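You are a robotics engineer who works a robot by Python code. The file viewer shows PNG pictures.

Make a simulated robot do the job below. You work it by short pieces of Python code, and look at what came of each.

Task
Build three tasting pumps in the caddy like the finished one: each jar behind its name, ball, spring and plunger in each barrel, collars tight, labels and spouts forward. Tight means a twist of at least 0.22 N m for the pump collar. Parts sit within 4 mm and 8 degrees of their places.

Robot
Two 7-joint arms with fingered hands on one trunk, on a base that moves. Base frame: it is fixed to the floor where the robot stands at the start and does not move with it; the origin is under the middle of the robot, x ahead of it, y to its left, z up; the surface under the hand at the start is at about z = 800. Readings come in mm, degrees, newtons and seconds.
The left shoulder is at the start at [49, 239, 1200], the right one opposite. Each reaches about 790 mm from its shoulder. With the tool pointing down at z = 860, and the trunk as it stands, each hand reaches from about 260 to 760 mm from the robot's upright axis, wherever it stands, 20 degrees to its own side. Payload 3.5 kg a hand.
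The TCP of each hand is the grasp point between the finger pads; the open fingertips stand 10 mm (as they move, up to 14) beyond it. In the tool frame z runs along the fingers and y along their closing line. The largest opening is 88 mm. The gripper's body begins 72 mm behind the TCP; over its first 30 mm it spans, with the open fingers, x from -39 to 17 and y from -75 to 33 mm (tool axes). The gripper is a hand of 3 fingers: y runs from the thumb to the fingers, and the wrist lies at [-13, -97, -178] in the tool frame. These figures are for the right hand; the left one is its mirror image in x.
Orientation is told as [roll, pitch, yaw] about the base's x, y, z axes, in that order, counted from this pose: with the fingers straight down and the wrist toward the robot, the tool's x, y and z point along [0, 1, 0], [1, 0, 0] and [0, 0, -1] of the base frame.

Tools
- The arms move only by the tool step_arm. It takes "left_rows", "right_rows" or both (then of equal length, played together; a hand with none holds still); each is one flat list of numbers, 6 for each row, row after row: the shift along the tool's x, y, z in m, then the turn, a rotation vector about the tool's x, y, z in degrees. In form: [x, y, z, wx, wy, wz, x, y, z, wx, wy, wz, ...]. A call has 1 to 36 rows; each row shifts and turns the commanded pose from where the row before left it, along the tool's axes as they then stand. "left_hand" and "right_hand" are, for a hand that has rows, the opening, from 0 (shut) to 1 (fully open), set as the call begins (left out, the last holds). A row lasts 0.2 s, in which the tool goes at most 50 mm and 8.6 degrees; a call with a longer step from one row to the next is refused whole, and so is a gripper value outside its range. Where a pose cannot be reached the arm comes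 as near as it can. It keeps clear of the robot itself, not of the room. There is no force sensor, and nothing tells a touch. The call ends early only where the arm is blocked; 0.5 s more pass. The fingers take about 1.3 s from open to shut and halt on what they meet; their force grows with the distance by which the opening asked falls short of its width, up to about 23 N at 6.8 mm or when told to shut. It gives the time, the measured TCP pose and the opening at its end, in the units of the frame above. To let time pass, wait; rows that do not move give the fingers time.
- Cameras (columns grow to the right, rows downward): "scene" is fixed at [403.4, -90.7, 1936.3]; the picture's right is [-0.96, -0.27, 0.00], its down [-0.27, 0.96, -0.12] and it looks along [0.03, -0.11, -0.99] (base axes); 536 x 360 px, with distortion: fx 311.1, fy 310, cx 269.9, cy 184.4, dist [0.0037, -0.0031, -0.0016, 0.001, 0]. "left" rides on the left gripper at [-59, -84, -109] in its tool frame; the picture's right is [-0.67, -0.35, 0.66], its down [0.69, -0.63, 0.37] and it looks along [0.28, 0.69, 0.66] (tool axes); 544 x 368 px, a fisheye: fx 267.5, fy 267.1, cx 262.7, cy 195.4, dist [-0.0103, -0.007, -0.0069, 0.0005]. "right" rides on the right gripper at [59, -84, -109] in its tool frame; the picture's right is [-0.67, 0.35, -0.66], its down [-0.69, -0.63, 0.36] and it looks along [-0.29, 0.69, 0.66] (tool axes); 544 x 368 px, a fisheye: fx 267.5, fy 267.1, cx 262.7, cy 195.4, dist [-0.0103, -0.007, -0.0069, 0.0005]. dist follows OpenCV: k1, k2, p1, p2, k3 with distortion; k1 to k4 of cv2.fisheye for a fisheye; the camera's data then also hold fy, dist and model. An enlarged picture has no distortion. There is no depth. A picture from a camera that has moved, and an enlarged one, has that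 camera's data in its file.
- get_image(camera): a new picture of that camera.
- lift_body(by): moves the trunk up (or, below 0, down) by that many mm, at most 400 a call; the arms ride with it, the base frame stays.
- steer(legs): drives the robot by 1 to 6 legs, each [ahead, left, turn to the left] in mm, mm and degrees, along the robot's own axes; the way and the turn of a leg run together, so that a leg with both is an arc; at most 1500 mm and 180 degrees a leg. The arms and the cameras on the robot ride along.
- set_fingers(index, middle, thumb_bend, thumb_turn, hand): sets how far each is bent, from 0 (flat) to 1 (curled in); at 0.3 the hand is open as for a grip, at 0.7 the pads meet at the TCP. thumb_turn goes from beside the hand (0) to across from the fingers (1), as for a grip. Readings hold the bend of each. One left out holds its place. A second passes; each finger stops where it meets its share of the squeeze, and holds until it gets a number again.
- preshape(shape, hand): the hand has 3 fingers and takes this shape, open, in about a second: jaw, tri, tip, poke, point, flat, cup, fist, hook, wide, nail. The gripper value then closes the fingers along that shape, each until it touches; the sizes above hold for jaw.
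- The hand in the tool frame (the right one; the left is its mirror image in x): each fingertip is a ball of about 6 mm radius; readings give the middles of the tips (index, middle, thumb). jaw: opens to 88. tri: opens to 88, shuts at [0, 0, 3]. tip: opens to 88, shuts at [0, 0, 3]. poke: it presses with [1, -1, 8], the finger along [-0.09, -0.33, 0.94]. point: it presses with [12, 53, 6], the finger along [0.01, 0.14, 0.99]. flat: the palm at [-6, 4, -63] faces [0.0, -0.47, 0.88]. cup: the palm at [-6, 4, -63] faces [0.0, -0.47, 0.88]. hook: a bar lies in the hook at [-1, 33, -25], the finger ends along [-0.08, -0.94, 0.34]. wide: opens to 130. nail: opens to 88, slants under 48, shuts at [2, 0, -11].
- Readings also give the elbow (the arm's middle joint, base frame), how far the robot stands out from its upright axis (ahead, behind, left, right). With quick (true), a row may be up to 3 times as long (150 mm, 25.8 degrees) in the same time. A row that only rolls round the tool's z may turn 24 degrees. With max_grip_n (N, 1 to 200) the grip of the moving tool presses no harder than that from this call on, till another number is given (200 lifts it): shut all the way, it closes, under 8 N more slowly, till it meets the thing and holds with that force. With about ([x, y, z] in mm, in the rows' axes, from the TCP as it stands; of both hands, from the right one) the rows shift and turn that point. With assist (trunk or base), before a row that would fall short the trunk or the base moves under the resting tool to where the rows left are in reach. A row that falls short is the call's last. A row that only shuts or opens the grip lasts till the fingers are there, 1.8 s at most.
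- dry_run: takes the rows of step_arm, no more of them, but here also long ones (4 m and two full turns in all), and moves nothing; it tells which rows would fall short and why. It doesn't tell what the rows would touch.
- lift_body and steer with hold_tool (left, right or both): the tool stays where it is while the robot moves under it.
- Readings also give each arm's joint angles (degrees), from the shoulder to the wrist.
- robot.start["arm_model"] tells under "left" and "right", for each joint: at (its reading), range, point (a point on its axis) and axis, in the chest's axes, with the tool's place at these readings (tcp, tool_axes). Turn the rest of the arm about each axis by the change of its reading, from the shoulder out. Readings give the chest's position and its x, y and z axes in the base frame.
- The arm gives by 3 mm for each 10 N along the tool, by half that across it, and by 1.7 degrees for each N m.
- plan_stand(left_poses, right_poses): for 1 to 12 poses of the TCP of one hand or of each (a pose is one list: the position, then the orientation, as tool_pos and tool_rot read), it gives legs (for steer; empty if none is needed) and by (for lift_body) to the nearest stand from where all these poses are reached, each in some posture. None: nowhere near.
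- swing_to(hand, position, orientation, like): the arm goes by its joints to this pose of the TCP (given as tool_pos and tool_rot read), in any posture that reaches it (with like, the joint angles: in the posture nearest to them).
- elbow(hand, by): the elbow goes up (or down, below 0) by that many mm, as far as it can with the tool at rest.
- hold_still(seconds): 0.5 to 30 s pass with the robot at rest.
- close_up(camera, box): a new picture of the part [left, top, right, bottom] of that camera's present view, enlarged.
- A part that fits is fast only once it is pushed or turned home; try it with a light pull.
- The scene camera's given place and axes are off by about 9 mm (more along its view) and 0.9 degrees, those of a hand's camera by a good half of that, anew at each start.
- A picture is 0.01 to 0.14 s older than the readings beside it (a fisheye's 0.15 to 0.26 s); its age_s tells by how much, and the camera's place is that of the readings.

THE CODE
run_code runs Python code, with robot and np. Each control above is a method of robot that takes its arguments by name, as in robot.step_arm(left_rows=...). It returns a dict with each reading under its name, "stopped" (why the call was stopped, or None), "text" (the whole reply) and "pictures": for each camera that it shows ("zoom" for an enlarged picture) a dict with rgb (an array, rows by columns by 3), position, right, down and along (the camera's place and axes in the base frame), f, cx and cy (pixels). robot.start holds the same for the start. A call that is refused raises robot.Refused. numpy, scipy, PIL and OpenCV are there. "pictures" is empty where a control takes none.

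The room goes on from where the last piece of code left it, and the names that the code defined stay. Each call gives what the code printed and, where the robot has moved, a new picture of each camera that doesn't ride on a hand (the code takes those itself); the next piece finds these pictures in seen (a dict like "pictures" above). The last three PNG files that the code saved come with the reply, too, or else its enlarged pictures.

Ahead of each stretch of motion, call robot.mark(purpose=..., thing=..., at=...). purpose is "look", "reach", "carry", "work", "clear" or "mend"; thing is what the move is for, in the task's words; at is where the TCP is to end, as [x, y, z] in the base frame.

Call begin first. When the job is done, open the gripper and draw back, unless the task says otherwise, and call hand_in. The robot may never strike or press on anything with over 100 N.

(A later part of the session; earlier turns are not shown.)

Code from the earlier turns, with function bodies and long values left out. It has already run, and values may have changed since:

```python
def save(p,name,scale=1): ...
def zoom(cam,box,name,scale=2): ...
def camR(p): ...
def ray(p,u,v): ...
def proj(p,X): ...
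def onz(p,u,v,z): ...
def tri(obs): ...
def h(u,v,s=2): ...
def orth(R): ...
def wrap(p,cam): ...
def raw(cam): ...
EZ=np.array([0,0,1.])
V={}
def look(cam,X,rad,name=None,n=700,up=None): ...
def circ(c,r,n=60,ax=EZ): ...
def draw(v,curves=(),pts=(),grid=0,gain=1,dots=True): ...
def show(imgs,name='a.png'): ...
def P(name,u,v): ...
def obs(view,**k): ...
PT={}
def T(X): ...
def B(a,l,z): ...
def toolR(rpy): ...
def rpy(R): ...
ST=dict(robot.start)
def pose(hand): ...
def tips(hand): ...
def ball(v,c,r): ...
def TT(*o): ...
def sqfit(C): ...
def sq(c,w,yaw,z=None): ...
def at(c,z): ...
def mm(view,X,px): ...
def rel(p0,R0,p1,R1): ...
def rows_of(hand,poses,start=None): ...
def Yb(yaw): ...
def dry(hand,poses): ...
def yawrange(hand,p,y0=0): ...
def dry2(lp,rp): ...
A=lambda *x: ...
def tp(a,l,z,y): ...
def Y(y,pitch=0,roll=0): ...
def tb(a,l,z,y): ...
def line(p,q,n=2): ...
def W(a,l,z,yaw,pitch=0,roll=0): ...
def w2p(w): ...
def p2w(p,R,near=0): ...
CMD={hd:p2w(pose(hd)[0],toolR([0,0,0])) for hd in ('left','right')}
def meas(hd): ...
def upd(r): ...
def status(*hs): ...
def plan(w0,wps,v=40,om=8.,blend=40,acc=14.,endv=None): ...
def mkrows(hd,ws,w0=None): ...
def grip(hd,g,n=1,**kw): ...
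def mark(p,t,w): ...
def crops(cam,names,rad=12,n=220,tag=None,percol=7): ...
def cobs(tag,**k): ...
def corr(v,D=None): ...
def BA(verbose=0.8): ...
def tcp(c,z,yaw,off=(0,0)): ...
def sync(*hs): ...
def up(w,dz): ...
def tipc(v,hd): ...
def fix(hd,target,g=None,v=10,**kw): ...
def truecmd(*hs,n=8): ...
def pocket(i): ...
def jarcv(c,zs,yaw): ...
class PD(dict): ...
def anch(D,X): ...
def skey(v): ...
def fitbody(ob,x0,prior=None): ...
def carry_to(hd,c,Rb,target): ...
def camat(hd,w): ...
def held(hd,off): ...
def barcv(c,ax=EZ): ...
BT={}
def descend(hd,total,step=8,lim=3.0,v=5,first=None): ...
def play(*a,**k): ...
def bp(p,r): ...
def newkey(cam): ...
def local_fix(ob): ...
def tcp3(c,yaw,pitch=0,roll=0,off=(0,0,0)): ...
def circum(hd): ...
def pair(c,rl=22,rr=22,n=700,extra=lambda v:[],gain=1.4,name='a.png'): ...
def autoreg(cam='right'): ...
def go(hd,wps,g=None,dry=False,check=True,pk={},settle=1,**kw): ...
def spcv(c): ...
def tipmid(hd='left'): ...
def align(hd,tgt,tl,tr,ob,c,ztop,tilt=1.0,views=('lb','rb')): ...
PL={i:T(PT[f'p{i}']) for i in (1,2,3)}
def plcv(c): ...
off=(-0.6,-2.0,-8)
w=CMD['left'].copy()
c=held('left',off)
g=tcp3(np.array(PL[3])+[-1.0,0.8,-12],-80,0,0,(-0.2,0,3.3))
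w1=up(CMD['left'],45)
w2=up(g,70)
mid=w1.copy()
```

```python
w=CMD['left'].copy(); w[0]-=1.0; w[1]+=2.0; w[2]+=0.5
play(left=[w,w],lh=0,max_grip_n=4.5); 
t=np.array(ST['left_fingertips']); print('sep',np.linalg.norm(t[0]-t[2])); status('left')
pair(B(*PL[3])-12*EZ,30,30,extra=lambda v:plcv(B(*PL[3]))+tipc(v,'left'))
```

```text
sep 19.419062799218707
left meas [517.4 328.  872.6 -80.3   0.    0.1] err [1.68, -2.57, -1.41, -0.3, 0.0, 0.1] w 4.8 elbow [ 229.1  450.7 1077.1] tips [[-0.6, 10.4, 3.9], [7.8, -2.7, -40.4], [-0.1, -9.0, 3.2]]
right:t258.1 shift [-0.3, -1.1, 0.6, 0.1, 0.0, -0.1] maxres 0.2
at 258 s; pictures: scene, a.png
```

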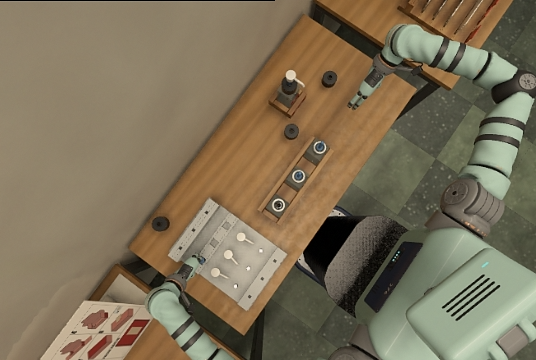

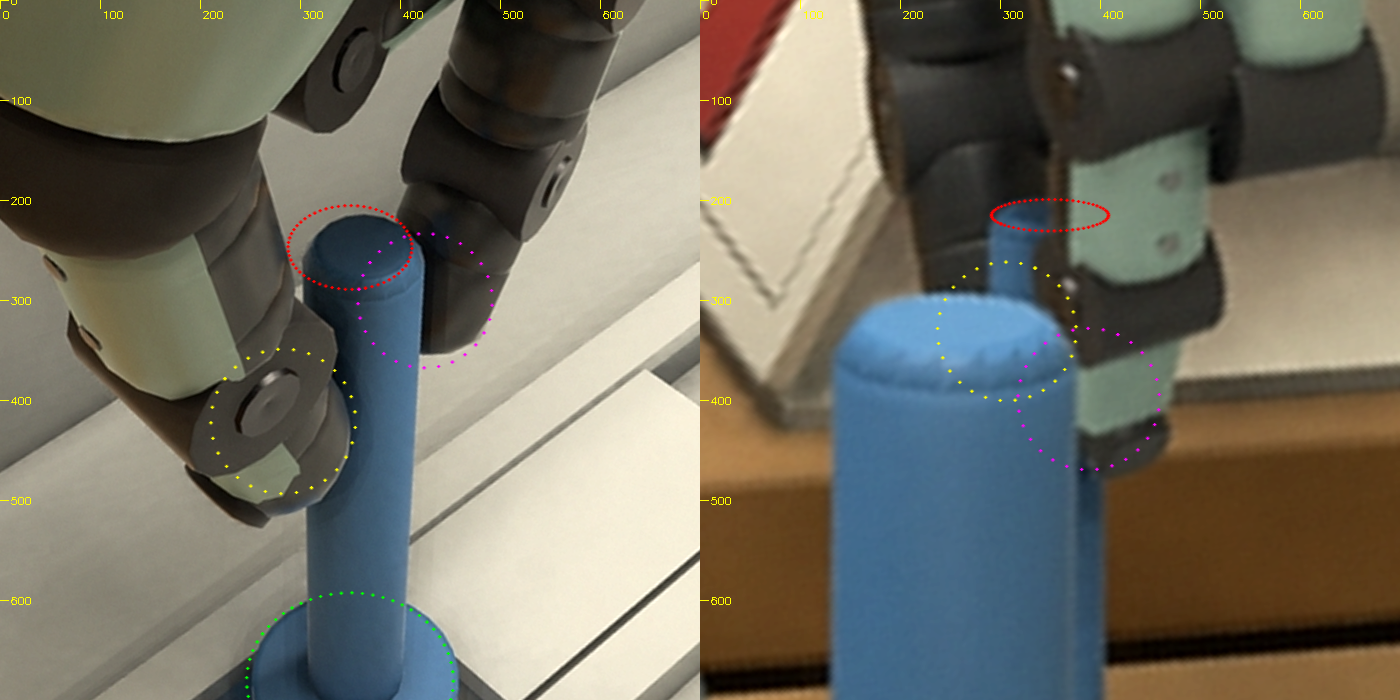

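```python
off=(-0.4,0.5,-9.5)
hv=tcp3(np.array(BT[1])+[-1.7,-0.8,79],-70,0,0,off); print(hv)
mark('carry','plunger',up(hv,-25))
w0=CMD['left'].copy(); m1=up(w0,130); m1[:2]+=[-15,-25]; m2=up(hv,16); 
r=go('left',[(up(w0,22),7),(m1,35),(m2,40),(hv,8)],settle=2,pk=dict(blend=[8,70,12]))
status('left'); c=held('left',off)
pair(c-48*EZ,52,56,n=900,extra=lambda v:plcv(c)+[circ(B(*BT[1]),13)])
```

```text
[ 412.9   17.1 1017.   -70.     0.     0. ]
dry 18 rows (every 1): every row is in reach
left meas [ 414.2   14.8 1016.7  -70.2    0.1    0. ] err [1.32, -2.33, -0.3, -0.2, 0.1, 0.0] w 2.7 elbow [ 310.5  380.5 1128.5] tips [[-0.1, 10.2, 2.9], [7.3, -2.8, -47.6], [-0.3, -8.0, 2.9]]
right:t261.9 shift [-0.3, -0.2, 0.6, 0.0, -0.0, -0.2] maxres 0.2
at 262 s; pictures: scene, a.png
```

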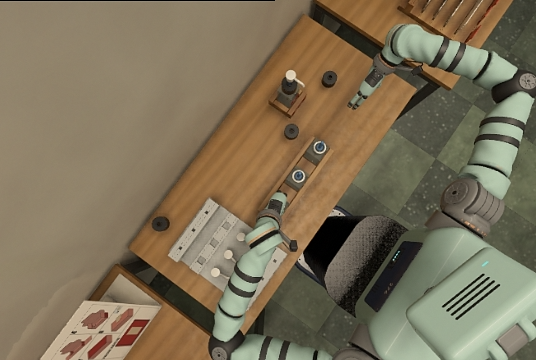

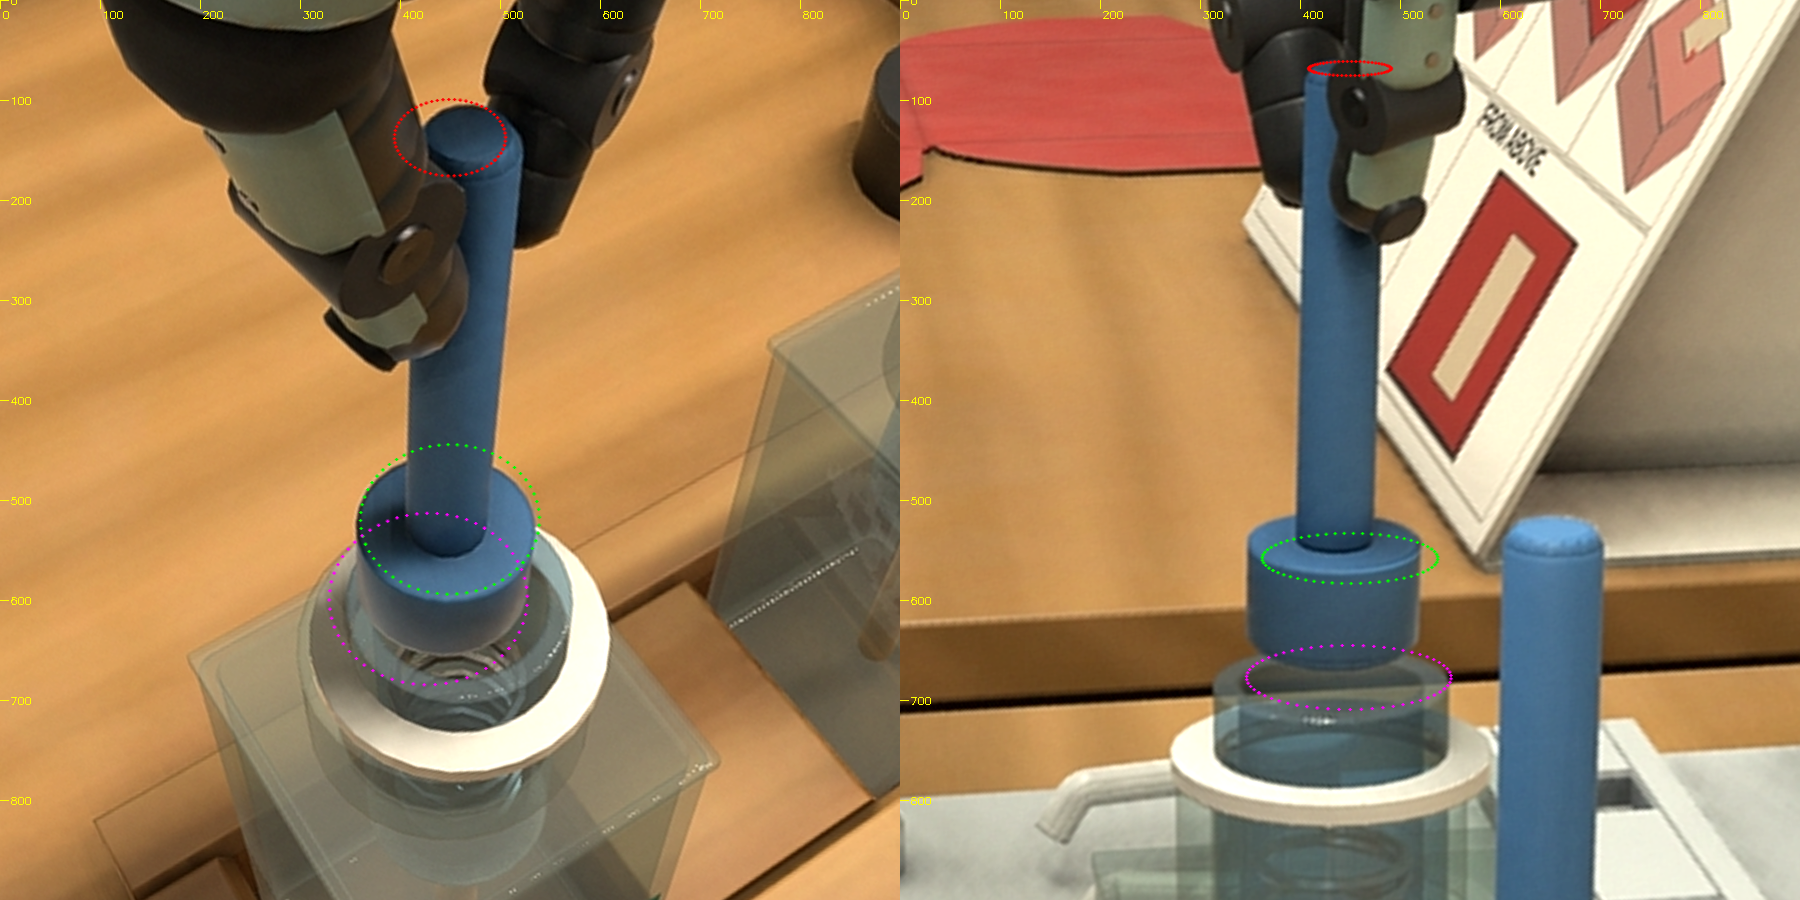

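```python
w,x=align('left',BT[1],(460.5,604),(431,686),[('lb',0,471,139),('lb',62,445,527),('lb',75,443,579),('rb',0,444,70),('rb',62,434,544),('rb',75,432,642)],c,947.5+75+2.5)
print(w-CMD['left'])
if np.abs(w-CMD['left']).max()<8:
    go('left',[(w,5)],settle=2,check=False); status('left'); c=held('left',off)
    pair(B(*BT[1])+4*EZ,28,28,n=700)
```

```text
left:t261.9 shift [-2.0, 3.0, -0.4, -0.1, -0.1, 0.1] maxres 0.3
right:t261.9 shift [0.4, 0.3, 0.1, -0.0, 0.0, 0.0] maxres 0.0
fit [ 415.4   15.6 1027.5    0.     0.2    2.7] res [-0.1 -0.5  0.2  0.1 -0.   0.8 -0.4 -0.5  0.3  0.3  0.5  0.2]
foot [0.9 1.8 5.1]
[-1.1  1.2 -2.6  0.  -2.6 -0.8]
left meas [ 412.5   17.5 1014.2  -70.1   -2.6   -0.9] err [0.74, -0.85, -0.24, -0.11, -0.0, -0.12] w 2.7 elbow [ 302.7  388.9 1121.2] tips [[-0.1, 10.2, 2.9], [7.3, -2.8, -47.6], [-0.3, -8.0, 2.9]]
right:t262.9 shift [-0.5, -0.2, 0.4, 0.0, -0.0, -0.2] maxres 0.2
at 263 s; pictures: scene, a.png
```

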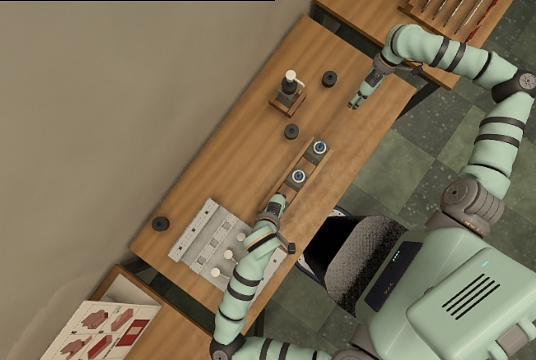

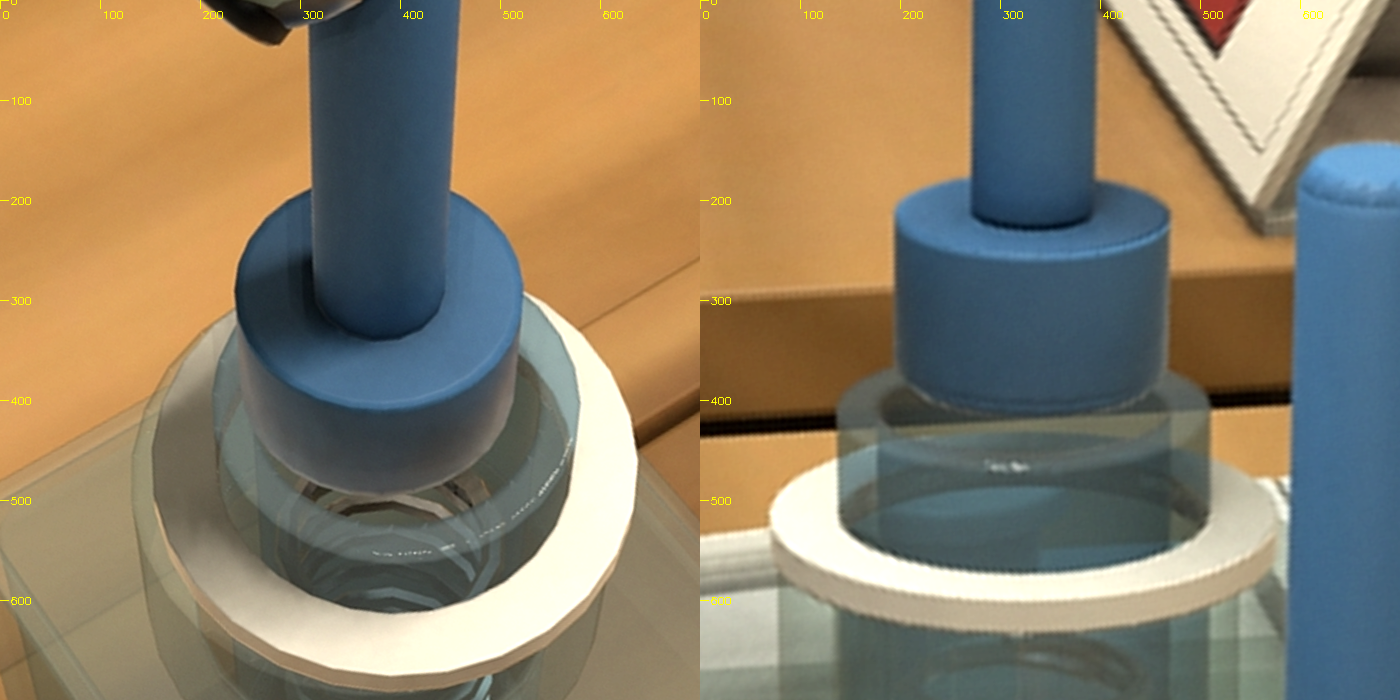

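```python
w=CMD['left'].copy(); w[0]-=0.5; w[1]-=1.4
go('left',[(up(w,-0.5),2),(up(w,-6),3),(up(w,-24.5),7)],settle=2,check=False,pk=dict(blend=1)); status('left'); c=held('left',off); print(T(c))
pair(B(*BT[1])+15*EZ,50,50,n=700,extra=lambda v:plcv(B(*BT[1])+52.5*EZ))
```

```text
left meas [411.4  15.4 991.3 -70.1  -2.6  -0.9] err [0.11, -1.57, 1.36, -0.11, -0.0, -0.12] w 2.7 elbow [ 297.9  385.8 1100. ] tips [[-0.1, 10.2, 2.9], [7.3, -2.8, -47.6], [-0.3, -8.0, 2.9]]
[ 411.2   15.2 1000.8]
right:t264.9 shift [-0.7, -0.1, 0.5, 0.0, -0.0, -0.2] maxres 0.2
at 265 s; pictures: scene, a.png
```

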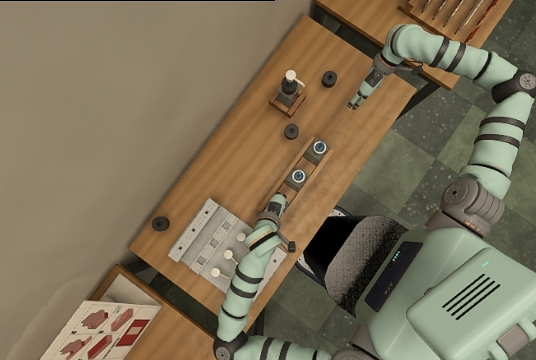

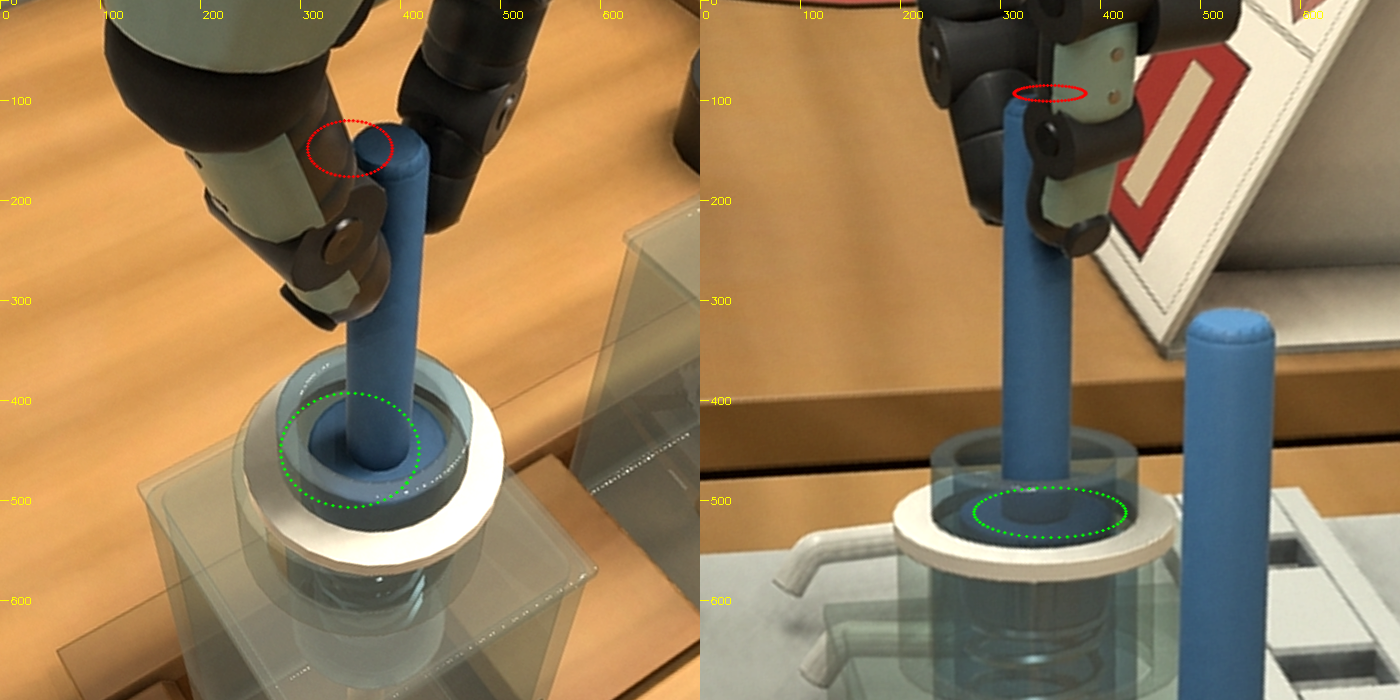

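```python
def dr(hd,ws):
    t=robot.dry_run(**{hd+'_rows':mkrows(hd,ws)})['text']; return ' | '.join(l for l in t.split('\n') if 'fingertips' not in l)
w0=CMD['left']
for yaw in (20,0,-20,-45,-70,-90):
    for pitch in (0,):
        g=W(711,310,826,yaw,pitch,0)
        print(yaw,pitch,dr('left',[up(w0,50),(up(w0,50)+up(g,80))/2,up(g,80),up(g,40),g]))
imgs=[look('scene',B(*p),45,n=400) for p in [(530.3,-233.4,832),(532,-478,832),(710.9,310.3,832)]]
show([draw(v,[circ(B(*p),25)],gain=1.3) for v,p in zip(imgs,[(530.3,-233.4,832),(532,-478,832),(710.9,310.3,832)])],'a.png')
show([draw(look('right',B(530.3,-233.4,820),40,n=600),gain=1.8),draw(look('right',B(613.5,-325,960),70,n=600),gain=1.8),draw(look('right',B(532,-478,820),40,n=600),gain=1.8)],'b.png')
```

```text
20 0 left hand would fall short: row 5 (row 5: the arm is stretched; short by 16.0 mm and 0.0 degrees; the last pose is in reach with the trunk moved by -100.0 mm; with assist the robot looks for a place from which the rows are in reach)
0 0 left hand would fall short: row 5 (row 5: the arm is stretched; short by 34.0 mm and 0.0 degrees; the last pose is in reach with the trunk moved by -100.0 mm; with assist the robot looks for a place from which the rows are in reach)
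-20 0 left hand would fall short: row 3, 4, 5 (row 3: the arm is stretched; short by 9.0 mm and 1.0 degrees; the last pose is in reach with the trunk moved by -150.0 mm; with assist the robot looks for a place from which the rows are in reach)
-45 0 left hand would fall short: row 3, 4, 5 (row 3: the arm is stretched; short by 49.0 mm and 3.0 degrees; the last pose is in reach with the trunk moved by -200.0 mm; with assist the robot looks for a place from which the rows are in reach)
-70 0 left hand would fall short: row 3, 4, 5 (row 3: the arm is stretched; short by 92.0 mm and 0.0 degrees; the last pose is in reach with the trunk moved by -200.0 mm; with assist the robot looks for a place from which the rows are in reach)
-90 0 left hand would fall short: row 3, 4, 5 (row 3: the arm is stretched; short by 121.0 mm and 6.0 degrees; the last pose is in reach with the trunk moved by -250.0 mm; with assist the robot looks for a place from which the rows are in reach)
at 265 s; pictures: scene, a.png, b.png
```

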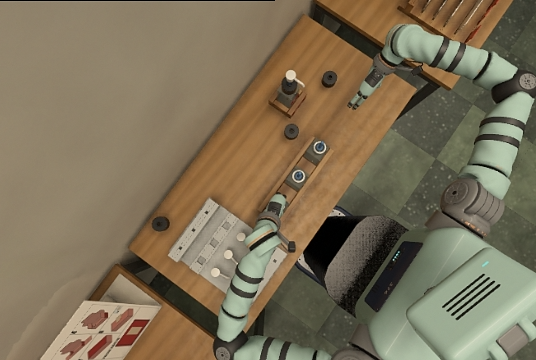

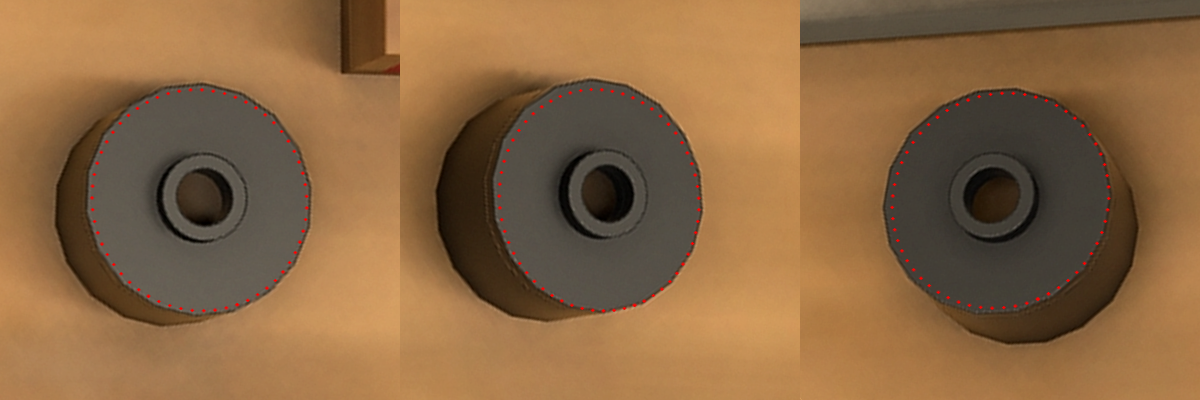

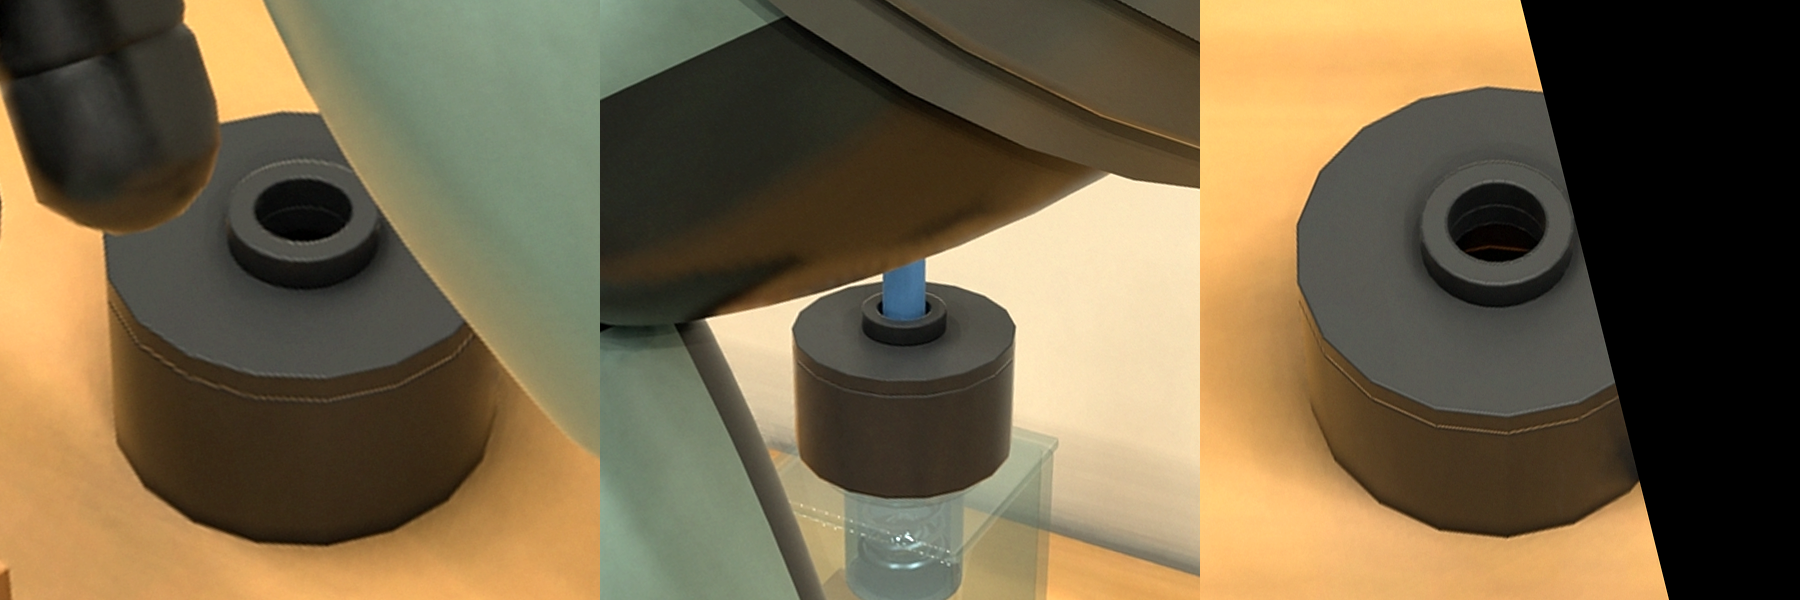

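```python
for yaw in (30,35,40,50,60):
    for pitch in (0,):
        g=W(711,310,828,yaw,pitch,0)
        print(yaw,pitch,dr('left',[up(w0,50),(up(w0,50)+up(g,80))/2,up(g,80),up(g,40),g]))
for p in [(530.3,-233.4,832),(532,-478,832),(710.9,310.3,832)]:
    pass
cs=[]
for v,(u,w_) in zip(imgs,[(201,199.5),(199,195.5),(197.5,202)]):
    print(T(onz(corr(v),u,w_,832)))
```

```text
30 0 left hand would fall short: row 5 (row 5: the arm is stretched; short by 27.0 mm and 0.0 degrees; the last pose is in reach with the trunk moved by -100.0 mm; with assist the robot looks for a place from which the rows are in reach)
35 0 left hand would fall short: row 5 (row 5: the arm is stretched; short by 38.0 mm and 0.0 degrees; the last pose is in reach with the trunk moved by -100.0 mm; with assist the robot looks for a place from which the rows are in reach)
40 0 left hand would fall short: row 4, 5 (row 4: the arm is stretched; short by 10.0 mm and 0.0 degrees; the last pose is in reach with the trunk moved by -100.0 mm; with assist the robot looks for a place from which the rows are in reach)
50 0 left hand would fall short: row 3, 4, 5 (row 3: the arm is stretched; short by 4.0 mm and 1.0 degrees; the last pose is in reach with the trunk moved by -150.0 mm; with assist the robot looks for a place from which the rows are in reach)
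60 0 left hand would fall short: row 3, 4, 5 (row 3: the arm is stretched; short by 14.0 mm and 4.0 degrees; the last pose is in reach with the trunk moved by -150.0 mm; with assist the robot looks for a place from which the rows are in reach)
[ 530.3 -233.7  832. ]
[ 532.9 -477.9  832. ]
[710.3 310.8 832. ]
at 265 s; pictures: scene
```

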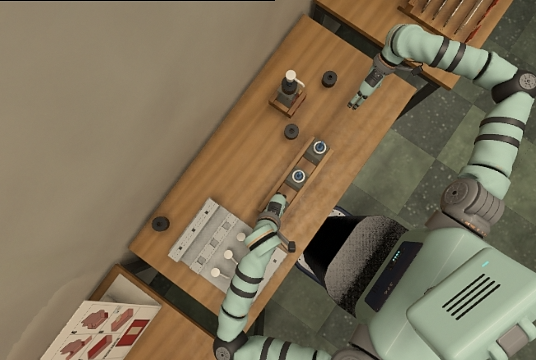

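```python
for yaw in (10,15,20,25):
    for pitch in (-3,-5,-7):
        g=W(710,310,824,yaw,pitch,0)
        print(yaw,pitch,T(B(*g[:3])+w2p(g)[1]@np.array([13,-97,-178])),dr('left',[up(w0,50),(up(w0,50)+up(g,80))/2,up(g,80),up(g,40),g])[:130])
print(robot.start['arm_model']['left'])
```

```text
10 -3 [603.2 304.4 996.7] every row is in reach
10 -5 [597.3 303.3 992.9] every row is in reach
10 -7 [591.6 302.3 988.9] every row is in reach
15 -3 [604.1 295.1 996.7] every row is in reach
15 -5 [598.3 293.5 992.9] every row is in reach
15 -7 [592.7 292.  988.9] every row is in reach
20 -3 [605.8 285.9 996.7] every row is in reach
20 -5 [600.2 283.9 992.9] every row is in reach
20 -7 [594.7 281.9 988.9] every row is in reach
25 -3 [608.3 276.9 996.7] every row is in reach
25 -5 [602.9 274.4 992.9] every row is in reach
25 -7 [597.6 271.9 988.9] every row is in reach
{'at': [38.25, -13.49, 16.1, 124.11, 43.76, -148.88, 46.3], 'range': [[-66.0, 170.0], [-23.0, 147.0], [-147.0, 147.0], [2.0, 144.0], [-164.0, 164.0], [-164.0, 164.0], [-172.0, 172.0]], 'point': [[37.0, 174.1, 0.8], [49.3, 240.2, 4.9], [97.6, 214.1, -66.9], [234.5, 155.8, -218.9], [297.2, 171.5, -148.0], [374.2, 216.7, 24.6], [411.2, 216.7, -16.1]], 'axis': [[0.0007, -0.9556, -0.2947], [0.7838, -0.1825, 0.5936], [-0.5344, 0.2886, 0.7944], [-0.0865, -0.9536, 0.2883], [-0.3965, -0.2325, -0.8881], [-0.7998, -0.5982, -0.0495], [-0.6717, 0.0007, 0.7408]], 'slides': [False, False, False, False, False, False, False], 'tcp': [486.8, 203.9, -143.7], 'tool_axes': [[0.0, 1.0, -0.0009], [0.9959, 0.0, 0.0906], [0.0906, -0.0009, -0.9959]]}
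at 265 s; pictures: scene
```

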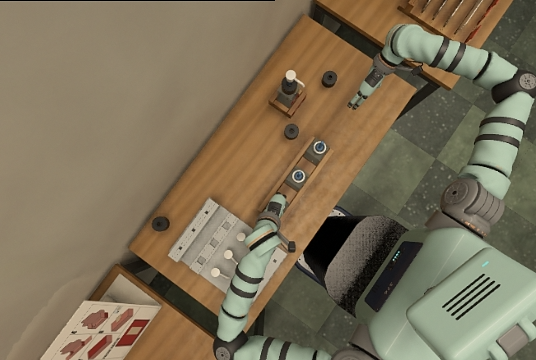

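```python
for k in ['brBR','brFL','brFR','prBR','prFL','prFR','cFL','cBR']: print(k,T(PT[k]))
v=look('scene',B(660,290,830),130,n=800)
g=W(710,310.5,824,15,-4,0); p,R=w2p(g)
box=lambda y0,y1,z: np.array([p+R@np.array(q) for q in [(-20,y0,z),(24,y0,z),(24,y1,z),(-20,y1,z),(-20,y0,z)]])
show([draw(v,[box(-50,52,0),np.array([B(774,150,800),B(774,400,800)]),np.array([B(764,150,800),B(764,400,800)])],gain=1.2)],'a.png')
```

```text
brBR [617.8 133.4 852.4]
brFL [577.3 372.9 852.5]
brFR [577.7 133.5 852.6]
prBR [538.2 133.1 815.2]
prFL [497.5 372.3 815.3]
prFR [498.4 133.  815.4]
cFL [363.8  67.1 835.3]
cBR [ 464.6 -261.3  835.4]
at 265 s; pictures: a.png
```

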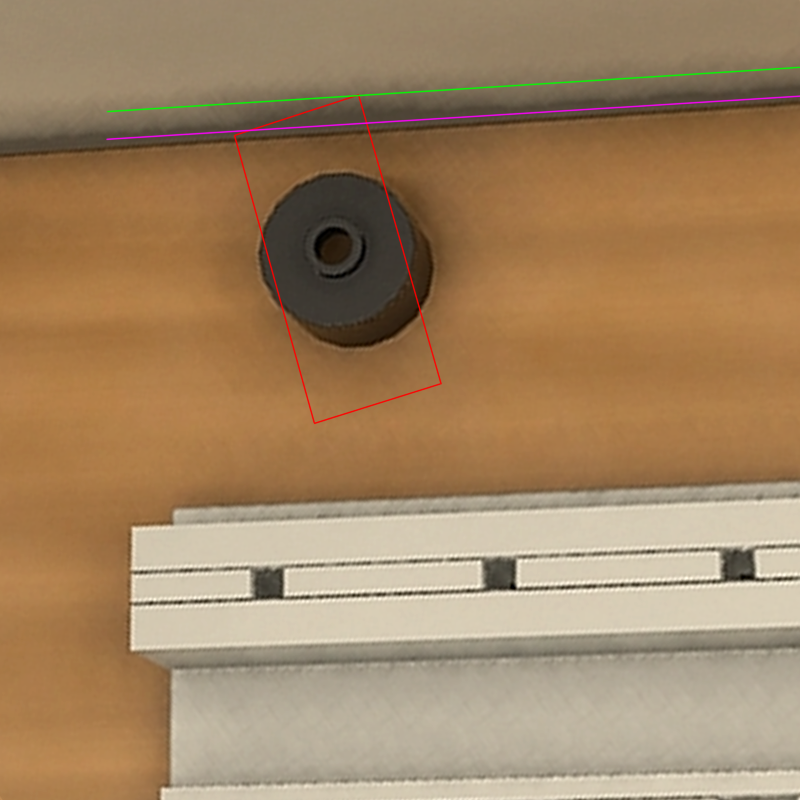

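```python
mark('clear','plunger',up(CMD['left'],45))
grip('left',0.25,max_grip_n=200)
w0=CMD['left'].copy(); w1=up(w0,50); w1[0]+=6; w1[1]+=10
go('left',[(up(w0,22),18),(w1,25)],settle=0,check=False,pk=dict(blend=8))
CC=np.array([710.3,310.6,832.])
mark('reach','collar',W(*CC[:2],824,0))
upd(robot.preshape(shape='tri',hand='left')); status('left'); print(ST['left_bend'])
```

```text
left meas [ 418.4   25.8 1040.4  -70.1   -2.6   -0.9] err [1.14, -1.19, 0.46, -0.11, -0.0, -0.12] w 79.8 elbow [ 304.   392.2 1134.7] tips [[-5.9, 47.4, 2.9], [8.4, 43.8, 4.1], [0.6, -48.5, 2.0]]
[0.31, 0.35, 0.34, 0.98]
at 269 s; pictures: scene
```

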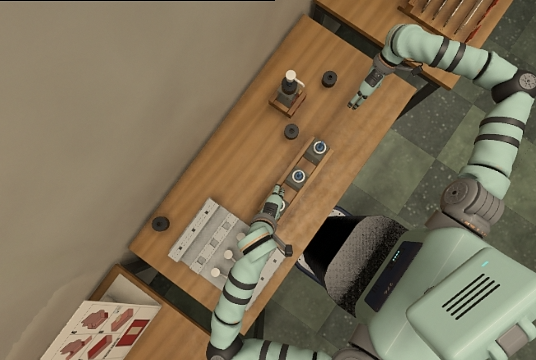

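```python
g=tcp3(CC+[-1.0,0,-11],15,-4,0,(1.5,0,3)); print(g)
w0=CMD['left'].copy(); m=up(g,120); m[0]-=45; m[1]-=20
h=up(g,28)
r=go('left',[(m,45),(up(g,55),25),(h,12)],g=0.73,settle=2,pk=dict(blend=[60,15]))
status('left')
def colcv(c,ax=EZ): return [circ(c,25.3,ax=ax),circ(c+4.5*np.array(ax),6,ax=ax),circ(c-32*np.array(ax),25.3,ax=ax)]
pair(B(*CC)+5*EZ,55,60,n=800,extra=lambda v:colcv(B(*CC))+tipc(v,'left'),gain=1.5)
```

```text
[709.5 309.1 824.   15.   -4.    0. ]
dry 19 rows (every 1): every row is in reach
left meas [713.5 310.1 851.8  14.9  -4.   -0.1] err [4.04, 1.01, -0.19, -0.1, 0.0, -0.1] w 66.1 elbow [ 320.3  320.3 1090.7] tips [[-8.5, 38.0, 2.9], [7.0, 38.0, 2.7], [-0.2, -39.3, 2.8]]
right:t275.3 shift [-0.6, -0.2, 0.5, 0.0, -0.0, -0.2] maxres 0.2
at 275 s; pictures: scene, a.png
```

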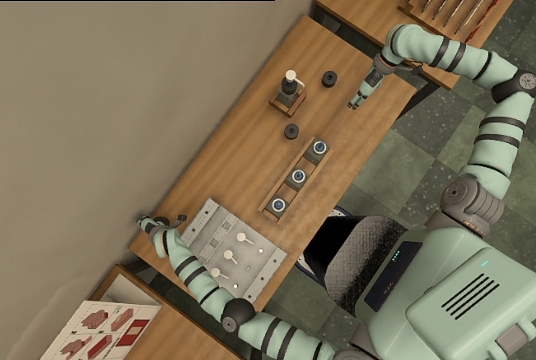

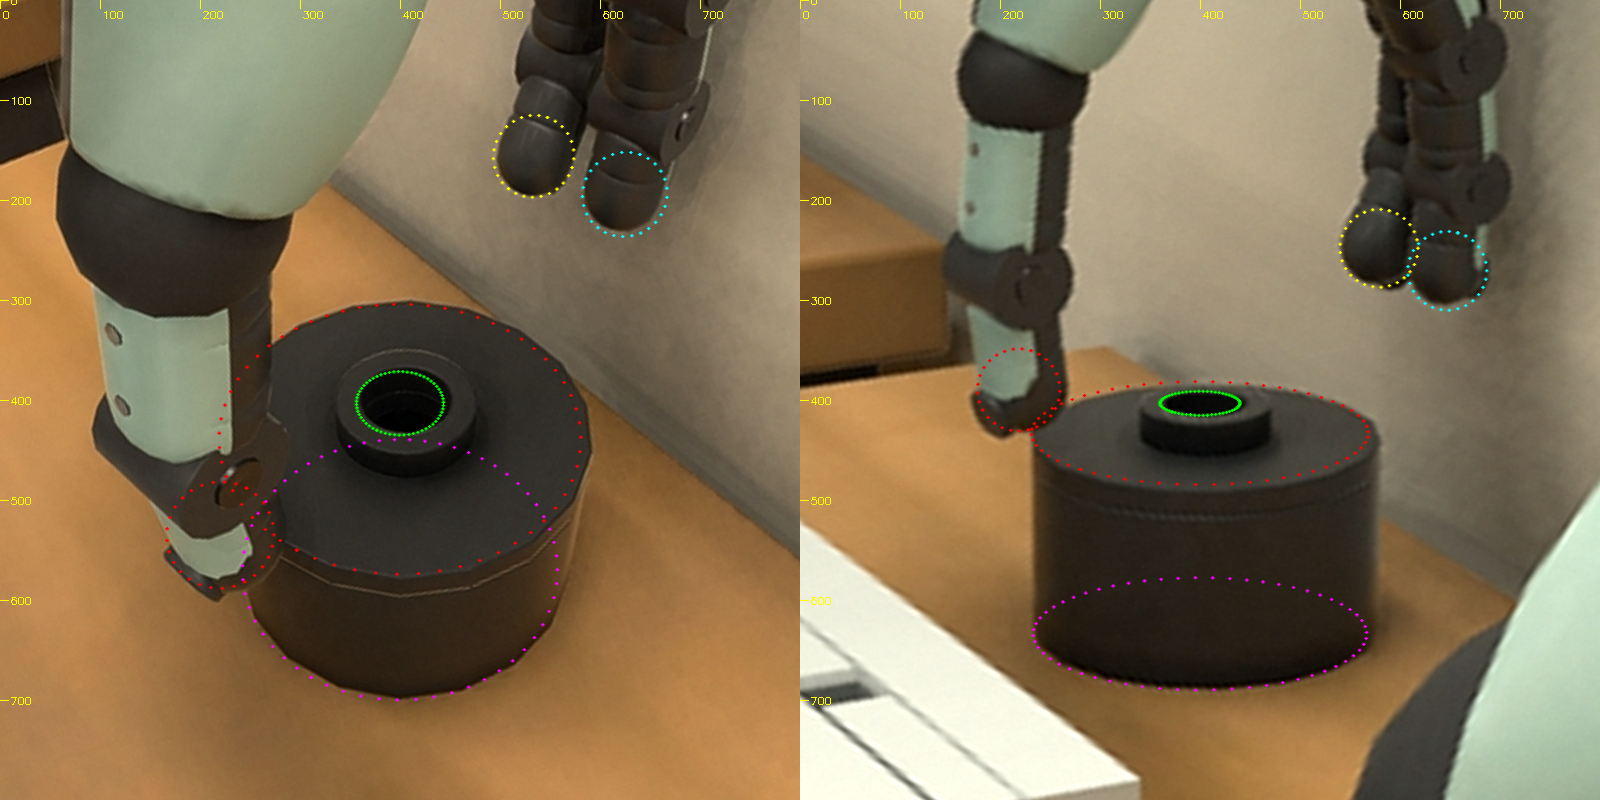

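```python
g=tcp3(CC+[0.6,0,-11],15,-4,0,(0.5,0,3)); g[:3]-=np.array([4.0,1.0,0])*0.8; print(g)
r=go('left',[(up(g,18),8),(g,8)],settle=1,check=False,pk=dict(blend=4))
status('left')
pair(B(*CC)-5*EZ,55,60,n=800,extra=lambda v:colcv(B(*CC))+tipc(v,'left'),gain=1.5)
```

```text
[707.6 309.3 824.   15.   -4.    0. ]
left meas [710.1 308.8 823.9  15.   -4.   -0.1] err [2.43, -0.44, -0.09, 0.0, -0.0, -0.1] w 66.1 elbow [ 324.2  300.7 1083.9] tips [[-8.5, 38.0, 2.9], [7.0, 38.0, 2.7], [-0.2, -39.3, 2.8]]
right:t276.4 shift [-0.6, -0.2, 0.6, -0.0, -0.0, -0.2] maxres 0.2
at 276 s; pictures: scene, a.png
```

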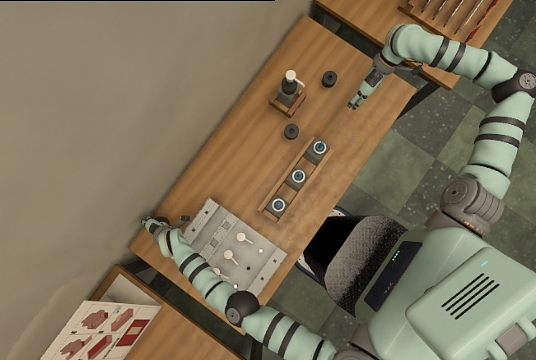

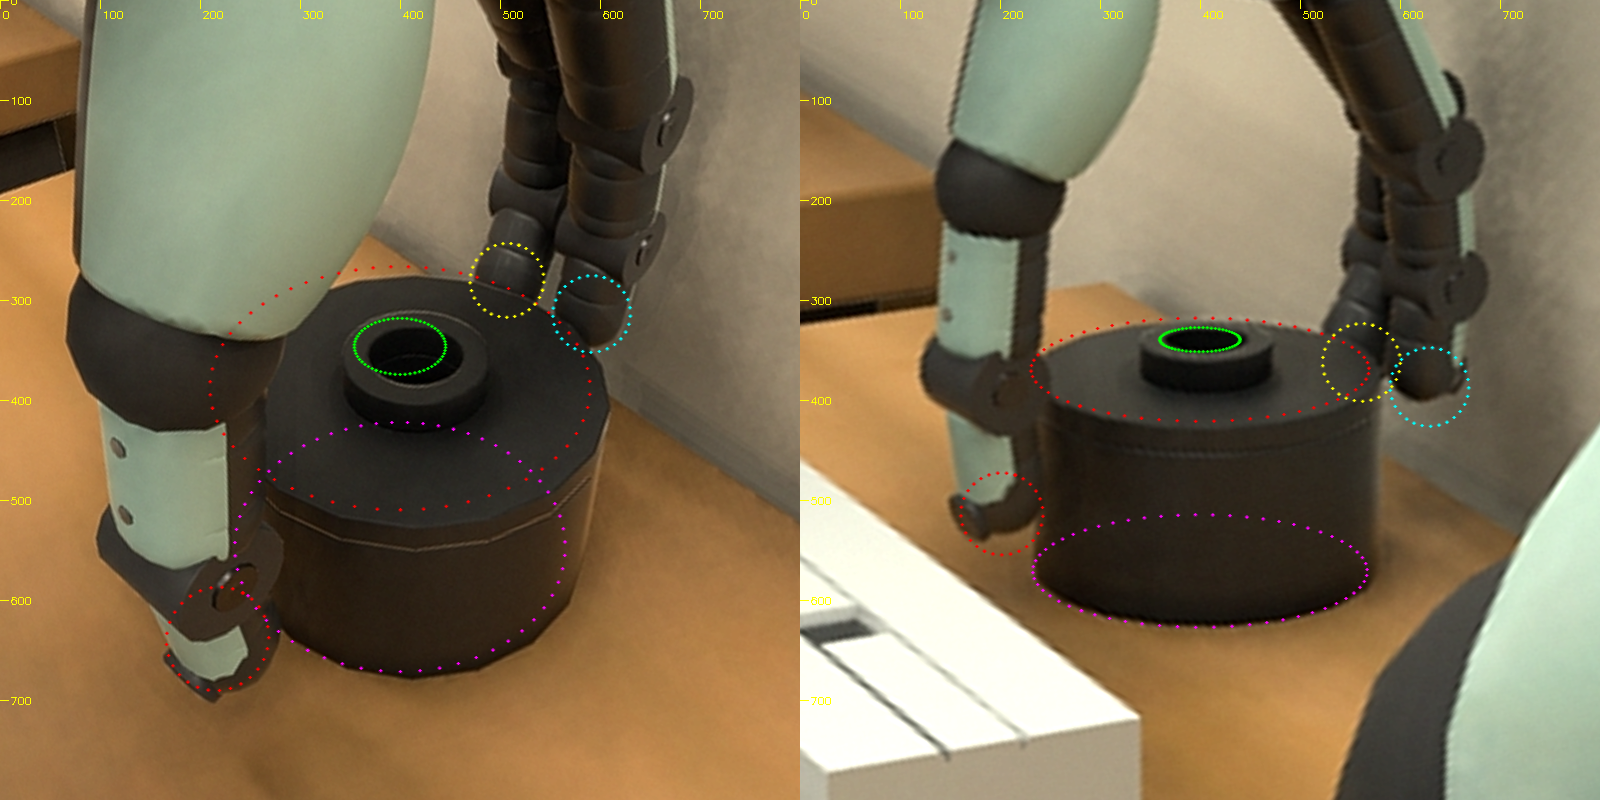

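```python
w=CMD['left'].copy(); w[:3]+=[1.2,-1.0,-3]
play(left=[w,w,w,w],lh=46.5/88); status('left')
pair(B(*CC)-5*EZ,55,60,n=800,extra=lambda v:colcv(B(*CC))+tipc(v,'left'),gain=1.5)
```

```text
left meas [711.8 306.1 820.6  15.   -4.   -0.1] err [3.0, -2.19, -0.39, 0.0, -0.0, -0.1] w 45.3 elbow [ 330.3  285.9 1092.1] tips [[-6.2, 28.3, 3.3], [7.5, 28.8, 3.0], [-0.1, -29.3, 2.1]]
right:t277.7 shift [-0.6, -0.3, 0.7, 0.0, -0.0, -0.2] maxres 0.2
at 278 s; pictures: scene, a.png
```

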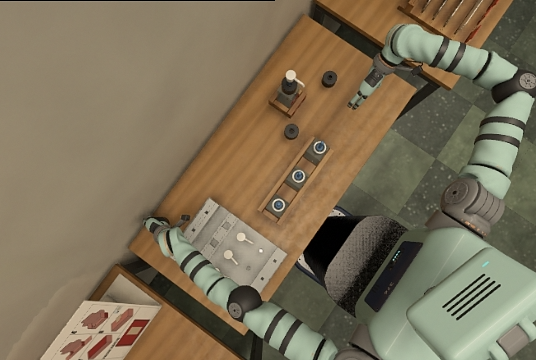

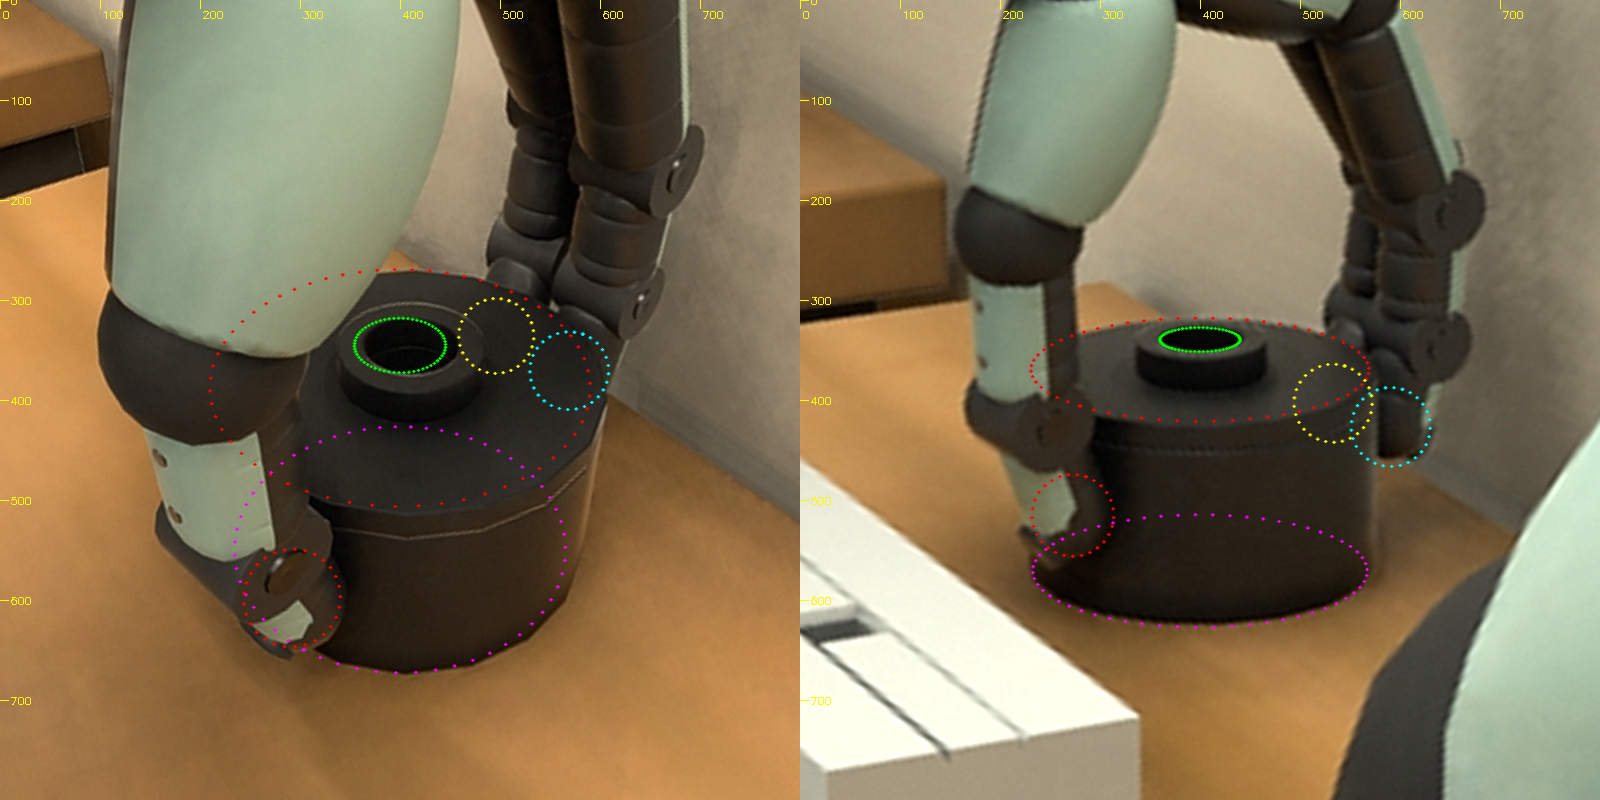

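```python
grip('left',42.5/88); status('left')
p,R=pose('left'); offC=R.T@(B(*(CC+[0.5,-0.3,0]))-p); print(offC)
pair(B(*CC)-5*EZ,55,60,n=800,extra=lambda v:colcv(B(*CC))+tipc(v,'left'),gain=1.5)
for k in (1,2,3): V['st%d'%k]=look('right',B(*BT[k])+35*EZ,30,n=500)
show([draw(V['st%d'%k],plcv(B(*BT[k])+52.5*EZ),grid=100,gain=1.3) for k in (1,2,3)],'b.png')
```

```text
left meas [711.8 306.3 820.5  15.   -4.   -0.1] err [2.93, -2.01, -0.49, 0.0, -0.0, -0.1] w 43.2 elbow [ 330.3  285.9 1092.1] tips [[-7.6, 27.0, 2.3], [7.5, 28.8, 3.0], [-0.1, -28.0, 2.5]]
[  4.1   0.9 -11.5]
right:t278.4 shift [-0.5, -0.2, 0.4, -0.0, -0.0, -0.2] maxres 0.1
at 278 s; pictures: scene, a.png, b.png
```

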